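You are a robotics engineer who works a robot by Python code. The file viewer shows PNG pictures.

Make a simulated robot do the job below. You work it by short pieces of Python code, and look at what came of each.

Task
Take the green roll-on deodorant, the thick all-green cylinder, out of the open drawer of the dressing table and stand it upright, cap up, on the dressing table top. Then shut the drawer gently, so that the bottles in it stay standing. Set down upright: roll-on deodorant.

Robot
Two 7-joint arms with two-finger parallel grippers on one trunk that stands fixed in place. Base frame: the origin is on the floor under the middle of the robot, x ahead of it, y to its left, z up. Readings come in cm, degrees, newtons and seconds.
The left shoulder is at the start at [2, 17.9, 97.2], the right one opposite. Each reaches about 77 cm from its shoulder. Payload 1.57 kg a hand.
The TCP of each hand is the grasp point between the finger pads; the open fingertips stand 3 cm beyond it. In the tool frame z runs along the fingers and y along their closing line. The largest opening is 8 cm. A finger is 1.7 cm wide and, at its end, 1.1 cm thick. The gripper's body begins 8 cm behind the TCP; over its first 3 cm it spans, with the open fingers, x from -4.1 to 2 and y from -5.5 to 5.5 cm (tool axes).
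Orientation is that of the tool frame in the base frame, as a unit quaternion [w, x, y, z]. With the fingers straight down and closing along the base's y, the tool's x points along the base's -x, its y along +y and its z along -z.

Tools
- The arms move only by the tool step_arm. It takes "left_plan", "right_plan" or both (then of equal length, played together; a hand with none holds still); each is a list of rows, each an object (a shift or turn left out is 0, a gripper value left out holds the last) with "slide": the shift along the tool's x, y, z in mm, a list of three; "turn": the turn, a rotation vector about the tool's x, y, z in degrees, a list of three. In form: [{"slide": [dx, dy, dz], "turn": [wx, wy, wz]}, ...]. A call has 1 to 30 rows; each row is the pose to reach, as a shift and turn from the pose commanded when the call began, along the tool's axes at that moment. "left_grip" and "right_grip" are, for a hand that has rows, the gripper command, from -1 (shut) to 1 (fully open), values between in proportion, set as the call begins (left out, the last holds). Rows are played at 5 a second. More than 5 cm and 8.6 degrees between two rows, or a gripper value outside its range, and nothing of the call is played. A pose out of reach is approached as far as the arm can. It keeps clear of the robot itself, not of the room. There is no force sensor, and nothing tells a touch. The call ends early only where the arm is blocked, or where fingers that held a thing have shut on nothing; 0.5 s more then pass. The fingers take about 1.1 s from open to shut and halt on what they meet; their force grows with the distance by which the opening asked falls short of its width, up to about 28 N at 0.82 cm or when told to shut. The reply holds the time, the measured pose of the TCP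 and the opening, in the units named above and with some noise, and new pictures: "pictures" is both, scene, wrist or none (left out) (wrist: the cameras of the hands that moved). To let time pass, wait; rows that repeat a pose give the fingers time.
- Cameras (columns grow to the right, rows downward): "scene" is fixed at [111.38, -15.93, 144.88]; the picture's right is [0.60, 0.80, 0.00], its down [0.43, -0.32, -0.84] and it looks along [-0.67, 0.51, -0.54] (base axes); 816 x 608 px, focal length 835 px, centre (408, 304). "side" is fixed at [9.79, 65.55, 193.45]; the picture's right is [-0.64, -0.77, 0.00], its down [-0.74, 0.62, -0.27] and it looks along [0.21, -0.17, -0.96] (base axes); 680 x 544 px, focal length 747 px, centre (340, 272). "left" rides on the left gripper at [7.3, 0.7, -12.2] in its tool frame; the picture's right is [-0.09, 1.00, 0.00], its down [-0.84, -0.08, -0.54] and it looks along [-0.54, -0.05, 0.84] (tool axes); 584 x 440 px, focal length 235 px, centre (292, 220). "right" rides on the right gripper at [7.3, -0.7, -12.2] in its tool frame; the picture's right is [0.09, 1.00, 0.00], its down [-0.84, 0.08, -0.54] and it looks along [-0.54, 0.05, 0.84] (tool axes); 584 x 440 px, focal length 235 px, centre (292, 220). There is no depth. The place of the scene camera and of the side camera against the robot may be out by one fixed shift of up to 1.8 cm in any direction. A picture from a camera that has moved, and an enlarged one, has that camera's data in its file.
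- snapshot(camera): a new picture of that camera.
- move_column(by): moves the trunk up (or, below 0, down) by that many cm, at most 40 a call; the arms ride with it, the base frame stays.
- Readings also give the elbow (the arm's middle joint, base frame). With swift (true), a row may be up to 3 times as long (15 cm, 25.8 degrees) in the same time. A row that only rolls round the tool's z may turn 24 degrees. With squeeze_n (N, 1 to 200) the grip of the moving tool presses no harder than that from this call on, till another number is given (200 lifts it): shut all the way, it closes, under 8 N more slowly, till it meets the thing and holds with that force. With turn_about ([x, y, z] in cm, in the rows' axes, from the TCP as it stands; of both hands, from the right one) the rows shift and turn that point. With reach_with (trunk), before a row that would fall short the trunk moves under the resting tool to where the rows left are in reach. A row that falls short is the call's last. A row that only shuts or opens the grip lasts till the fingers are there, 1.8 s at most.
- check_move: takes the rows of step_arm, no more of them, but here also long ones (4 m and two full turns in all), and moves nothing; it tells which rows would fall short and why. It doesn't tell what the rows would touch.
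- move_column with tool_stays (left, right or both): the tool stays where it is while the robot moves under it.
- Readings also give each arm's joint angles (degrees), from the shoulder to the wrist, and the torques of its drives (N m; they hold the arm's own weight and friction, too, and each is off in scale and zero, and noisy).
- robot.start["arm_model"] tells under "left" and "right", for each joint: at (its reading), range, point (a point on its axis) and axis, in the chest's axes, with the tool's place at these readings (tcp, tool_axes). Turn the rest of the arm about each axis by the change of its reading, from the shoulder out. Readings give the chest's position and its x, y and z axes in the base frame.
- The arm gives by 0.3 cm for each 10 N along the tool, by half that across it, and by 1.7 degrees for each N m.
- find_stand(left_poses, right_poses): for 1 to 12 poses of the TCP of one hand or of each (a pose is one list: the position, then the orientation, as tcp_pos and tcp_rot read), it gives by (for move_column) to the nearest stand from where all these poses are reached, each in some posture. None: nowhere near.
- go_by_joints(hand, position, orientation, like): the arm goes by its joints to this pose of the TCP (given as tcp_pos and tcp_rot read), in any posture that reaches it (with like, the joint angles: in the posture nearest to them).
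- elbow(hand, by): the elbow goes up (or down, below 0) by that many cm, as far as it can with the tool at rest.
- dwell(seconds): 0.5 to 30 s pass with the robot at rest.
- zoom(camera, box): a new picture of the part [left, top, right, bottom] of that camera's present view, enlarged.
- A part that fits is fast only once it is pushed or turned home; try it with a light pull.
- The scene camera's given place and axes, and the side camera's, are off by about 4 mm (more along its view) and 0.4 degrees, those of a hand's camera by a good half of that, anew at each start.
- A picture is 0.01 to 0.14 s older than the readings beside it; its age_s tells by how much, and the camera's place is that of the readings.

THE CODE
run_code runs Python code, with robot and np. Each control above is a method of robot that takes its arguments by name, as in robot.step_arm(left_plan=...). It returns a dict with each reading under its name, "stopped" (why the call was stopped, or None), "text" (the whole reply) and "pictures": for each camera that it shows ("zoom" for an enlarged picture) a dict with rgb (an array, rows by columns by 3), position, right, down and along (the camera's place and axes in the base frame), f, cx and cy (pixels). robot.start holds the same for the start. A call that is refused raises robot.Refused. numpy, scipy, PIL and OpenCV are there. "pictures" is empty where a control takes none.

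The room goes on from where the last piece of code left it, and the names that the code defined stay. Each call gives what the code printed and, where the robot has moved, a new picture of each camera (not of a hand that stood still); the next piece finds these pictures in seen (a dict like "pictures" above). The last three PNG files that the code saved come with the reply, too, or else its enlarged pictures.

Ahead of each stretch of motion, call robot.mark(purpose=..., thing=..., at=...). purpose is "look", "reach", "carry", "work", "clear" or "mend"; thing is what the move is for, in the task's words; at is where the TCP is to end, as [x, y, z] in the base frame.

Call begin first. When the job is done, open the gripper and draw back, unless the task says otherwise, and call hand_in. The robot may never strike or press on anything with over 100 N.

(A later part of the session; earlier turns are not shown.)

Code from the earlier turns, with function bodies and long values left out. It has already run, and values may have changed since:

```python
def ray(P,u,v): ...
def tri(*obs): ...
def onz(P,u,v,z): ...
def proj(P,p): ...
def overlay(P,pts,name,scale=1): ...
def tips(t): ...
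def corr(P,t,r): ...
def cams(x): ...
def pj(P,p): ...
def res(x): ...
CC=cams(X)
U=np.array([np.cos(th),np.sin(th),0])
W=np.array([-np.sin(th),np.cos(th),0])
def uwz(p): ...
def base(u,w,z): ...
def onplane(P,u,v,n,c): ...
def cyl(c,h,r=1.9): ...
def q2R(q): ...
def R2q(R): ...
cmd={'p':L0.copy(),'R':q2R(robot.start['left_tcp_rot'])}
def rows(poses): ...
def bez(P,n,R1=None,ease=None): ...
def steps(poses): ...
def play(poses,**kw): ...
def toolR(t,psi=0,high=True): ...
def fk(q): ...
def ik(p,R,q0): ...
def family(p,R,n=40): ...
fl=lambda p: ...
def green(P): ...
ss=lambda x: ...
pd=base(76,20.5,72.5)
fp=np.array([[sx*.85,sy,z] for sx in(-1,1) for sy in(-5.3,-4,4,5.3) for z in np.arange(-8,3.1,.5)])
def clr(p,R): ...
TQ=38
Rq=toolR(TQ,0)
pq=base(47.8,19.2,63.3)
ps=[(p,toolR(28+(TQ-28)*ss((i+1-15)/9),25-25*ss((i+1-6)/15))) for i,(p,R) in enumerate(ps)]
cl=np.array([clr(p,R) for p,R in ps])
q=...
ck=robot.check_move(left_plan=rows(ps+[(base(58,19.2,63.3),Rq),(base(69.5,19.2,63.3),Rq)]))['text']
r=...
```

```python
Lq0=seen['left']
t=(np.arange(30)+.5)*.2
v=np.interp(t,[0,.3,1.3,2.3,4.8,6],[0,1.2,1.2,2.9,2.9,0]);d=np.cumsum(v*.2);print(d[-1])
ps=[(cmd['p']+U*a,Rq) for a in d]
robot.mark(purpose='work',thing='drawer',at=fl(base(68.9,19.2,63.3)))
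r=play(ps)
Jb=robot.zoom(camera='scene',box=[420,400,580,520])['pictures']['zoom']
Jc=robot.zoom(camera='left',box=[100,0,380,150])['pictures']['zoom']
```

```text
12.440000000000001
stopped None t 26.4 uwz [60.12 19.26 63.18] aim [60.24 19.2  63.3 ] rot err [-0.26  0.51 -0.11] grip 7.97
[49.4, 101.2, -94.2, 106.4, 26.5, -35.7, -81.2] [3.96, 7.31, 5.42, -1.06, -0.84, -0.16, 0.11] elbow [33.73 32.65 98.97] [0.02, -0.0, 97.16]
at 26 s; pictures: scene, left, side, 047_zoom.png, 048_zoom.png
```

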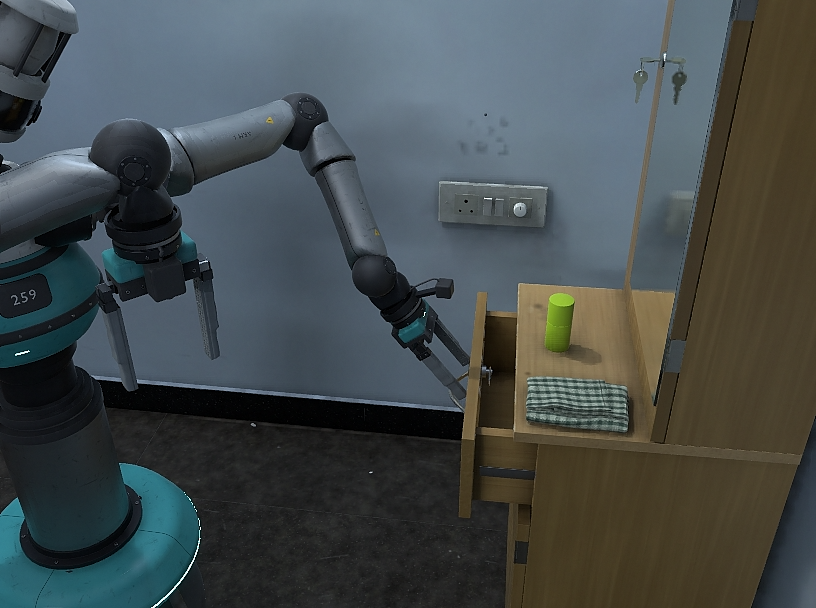

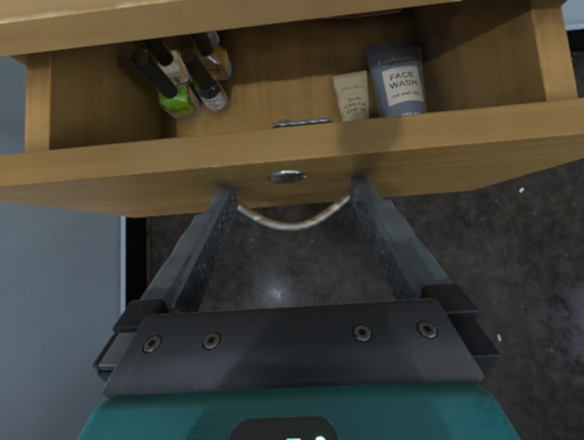

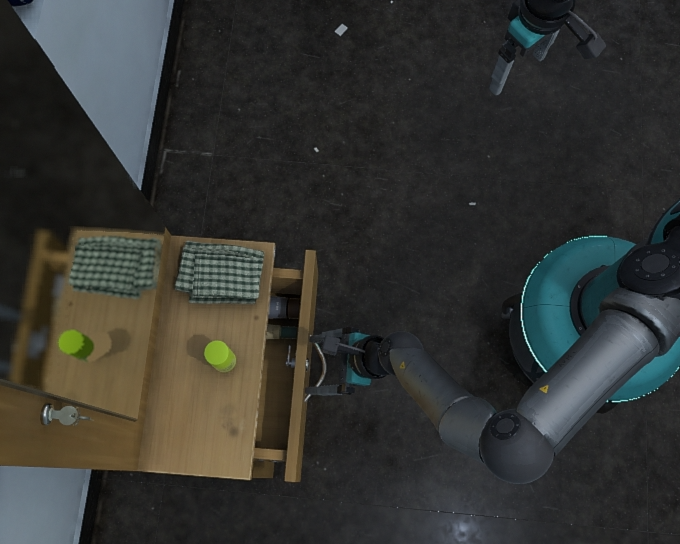

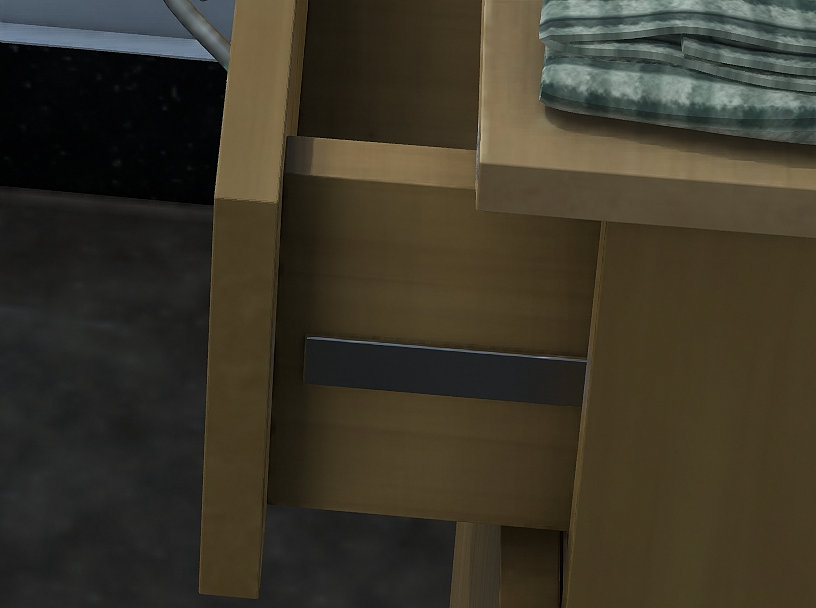

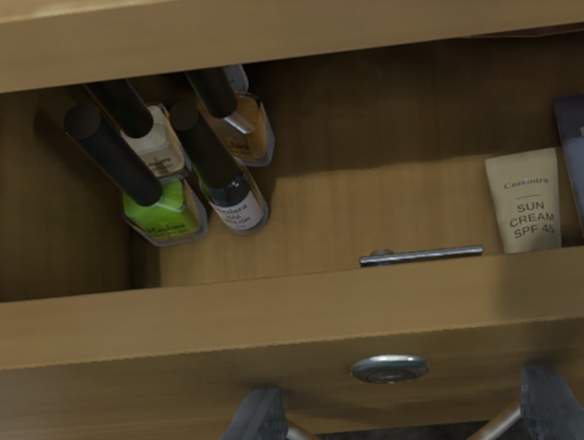

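```python
Jbc=corr(Jb,*CC['s'])
for nm,(u,v) in {'front outer top':(215,198),'front inner top':(277,202),'front inner bottom':(258,597),'front outer bottom':(199,593),'carcass top':(605,223),'carcass bottom':(567,600),'table':(477,163)}.items():
    print(nm,uwz(onplane(Jbc,u,v,W,-.8 if 'front' in nm else -1.0)))
print('door',uwz(onplane(Jbc,501,570,W,-.8)),uwz(onplane(Jbc,559,575,W,-.8)))
robot.zoom(camera='scene',box=[440,470,600,590]);
```

```text
front outer top [62.51 -0.8  65.76]
front inner top [64.23 -0.8  65.8 ]
front inner bottom [64.3  -0.8  50.35]
front outer bottom [62.55 -0.8  50.29]
carcass top [73.23 -1.   66.2 ]
carcass bottom [73.32 -1.   51.62]
table [69.62 -1.   67.97]
door [71.34 -0.8  52.39] [73.02 -0.8  52.4 ]
at 26 s; pictures: 050_zoom.png
```

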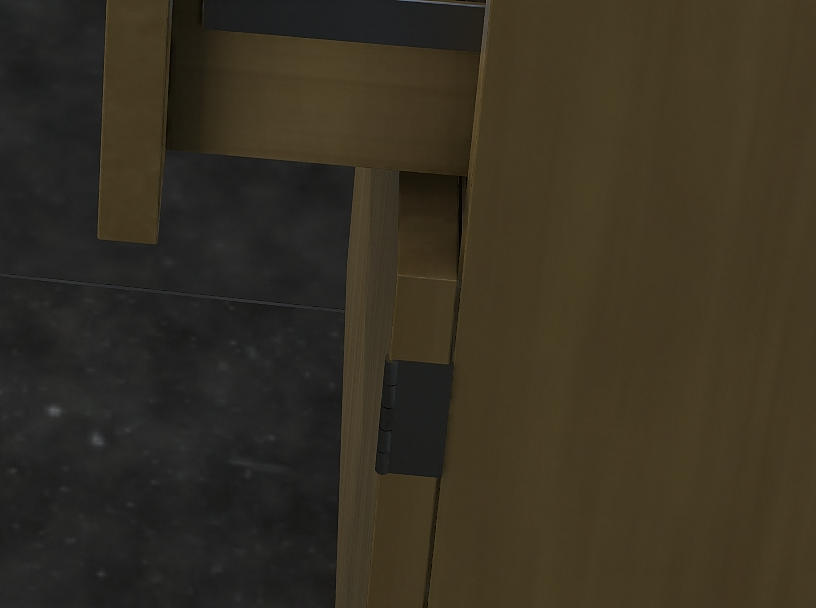

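```python
v=np.interp(t,[0,1,2.8,4.4,5.6,6],[0,2.4,2.4,.7,.6,0]);d=np.cumsum(v*.2);d*=9.05/d[-1];print(d.round(2))
ps=[(cmd['p']+U*a,Rq) for a in d]
robot.mark(purpose='work',thing='drawer',at=fl(ps[-1][0]))
r=play(ps)
Jd=robot.zoom(camera='scene',box=[420,410,620,560])['pictures']['zoom']
```

```text
[0.05 0.2  0.44 0.78 1.22 1.71 2.2  2.68 3.17 3.66 4.15 4.64 5.12 5.61
 6.08 6.5  6.88 7.22 7.51 7.76 7.97 8.13 8.28 8.41 8.55 8.68 8.8  8.93
 9.02 9.05]
stopped None t 32.4 uwz [68.88 19.17 63.19] aim [69.29 19.2  63.3 ] rot err [-0.26  0.51 -0.11] grip 7.98
[49.2, 90.2, -86.1, 81.8, 50.6, -29.7, -108.9] [6.72, 9.04, 6.14, -3.04, -1.01, 0.48, 0.04] elbow [36.67 29.44 95.46] [-0.07, -0.1, 97.18]
at 32 s; pictures: scene, left, side, 052_zoom.png
```

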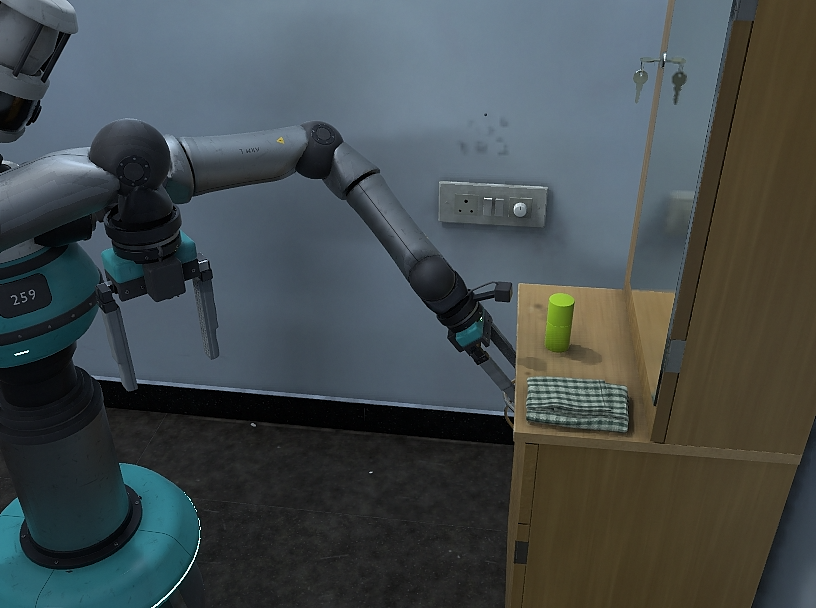

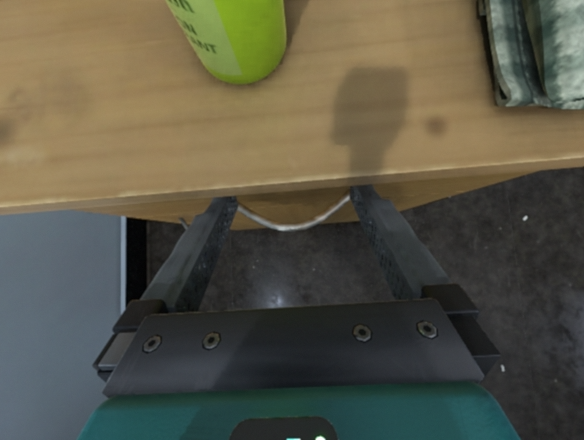

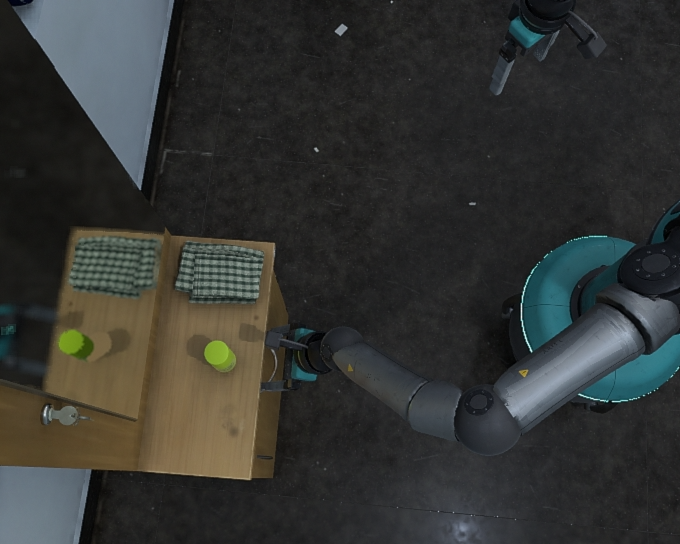

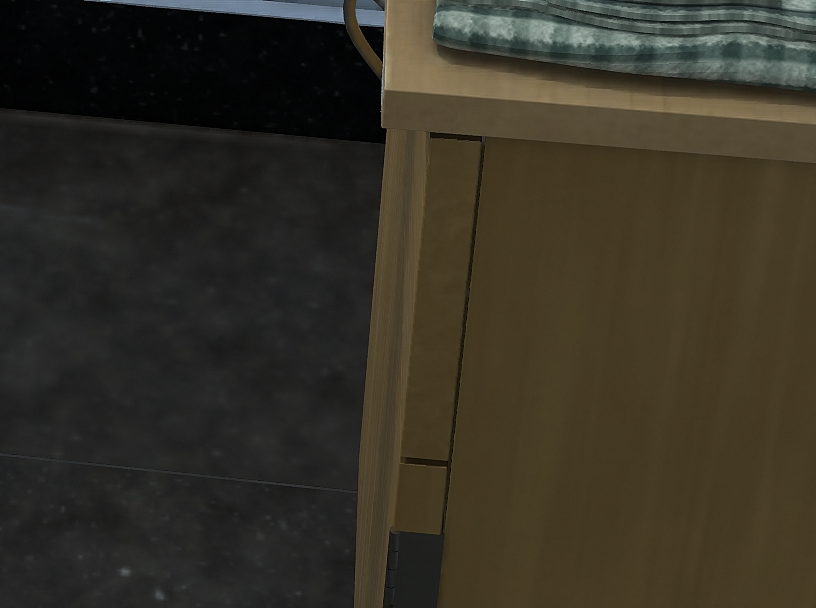

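```python
pe=base(57,19.2,68)
robot.mark(purpose='clear',thing='drawer',at=fl(pe))
r=play(bez([cmd['p'],base(63,19.2,63.8),pe],9))
robot.zoom(camera='scene',box=[480,490,580,565]);
robot.zoom(camera='scene',box=[470,270,690,435]);
```

```text
stopped None t 34.5 uwz [57.01 19.29 67.92] aim [57.  19.2 68. ] rot err [0.   0.07 0.05] grip 7.98
[53.7, 110.8, -93.5, 119.0, 30.0, -40.9, -85.6] [1.47, 6.27, 4.06, -0.13, -0.45, -0.11, -0.03] elbow [ 30.61  34.91 101.57] [-0.01, -0.02, 97.25]
at 35 s; pictures: scene, left, side, 055_zoom.png, 056_zoom.png
```

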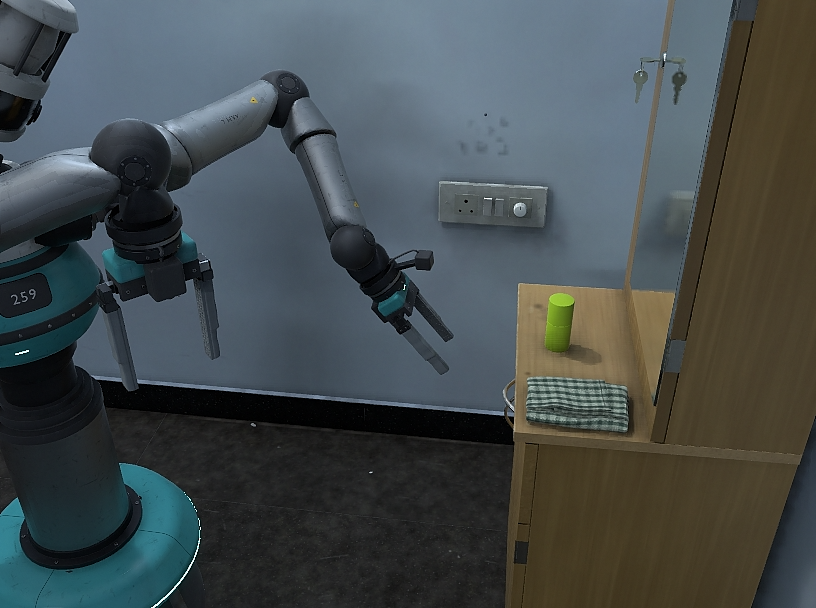

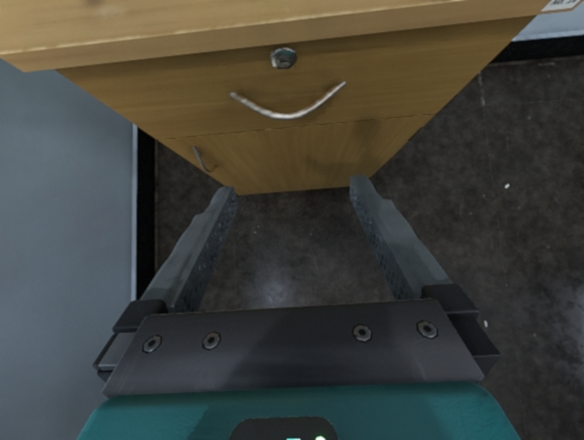

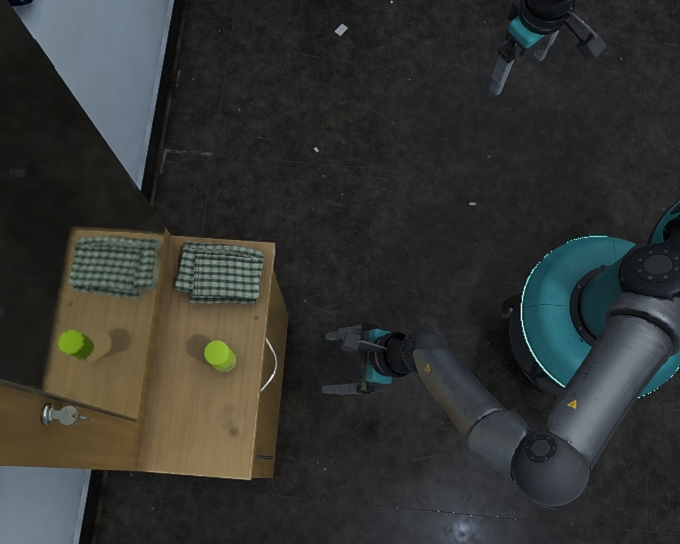

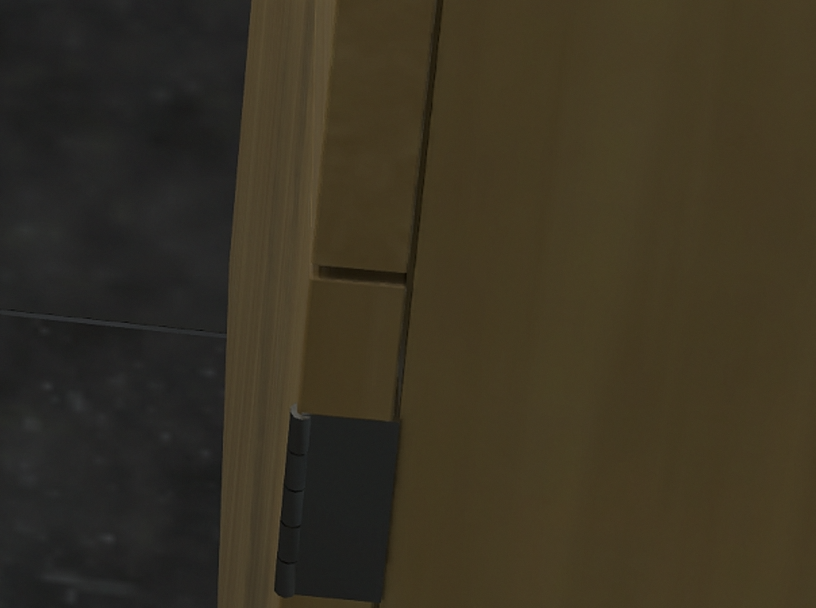

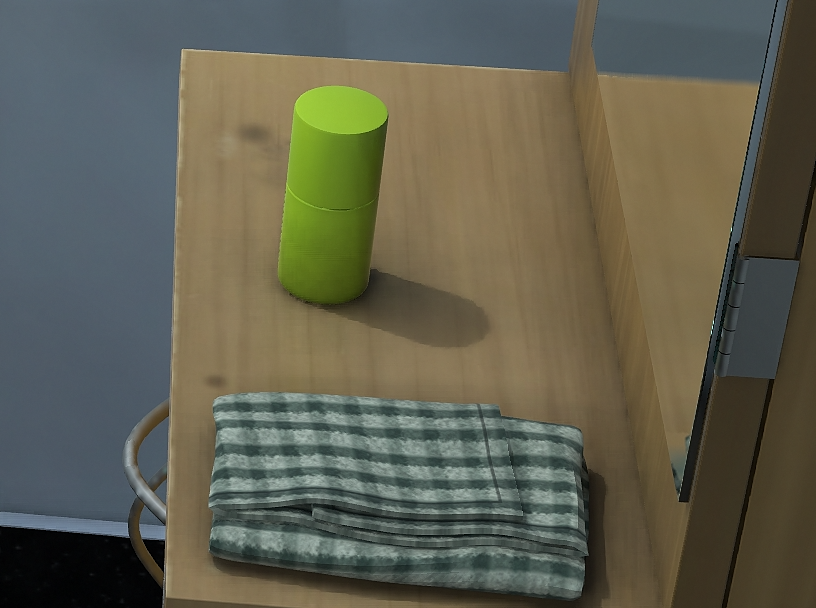

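Request:
hand_in()

```text
Handed in.
```

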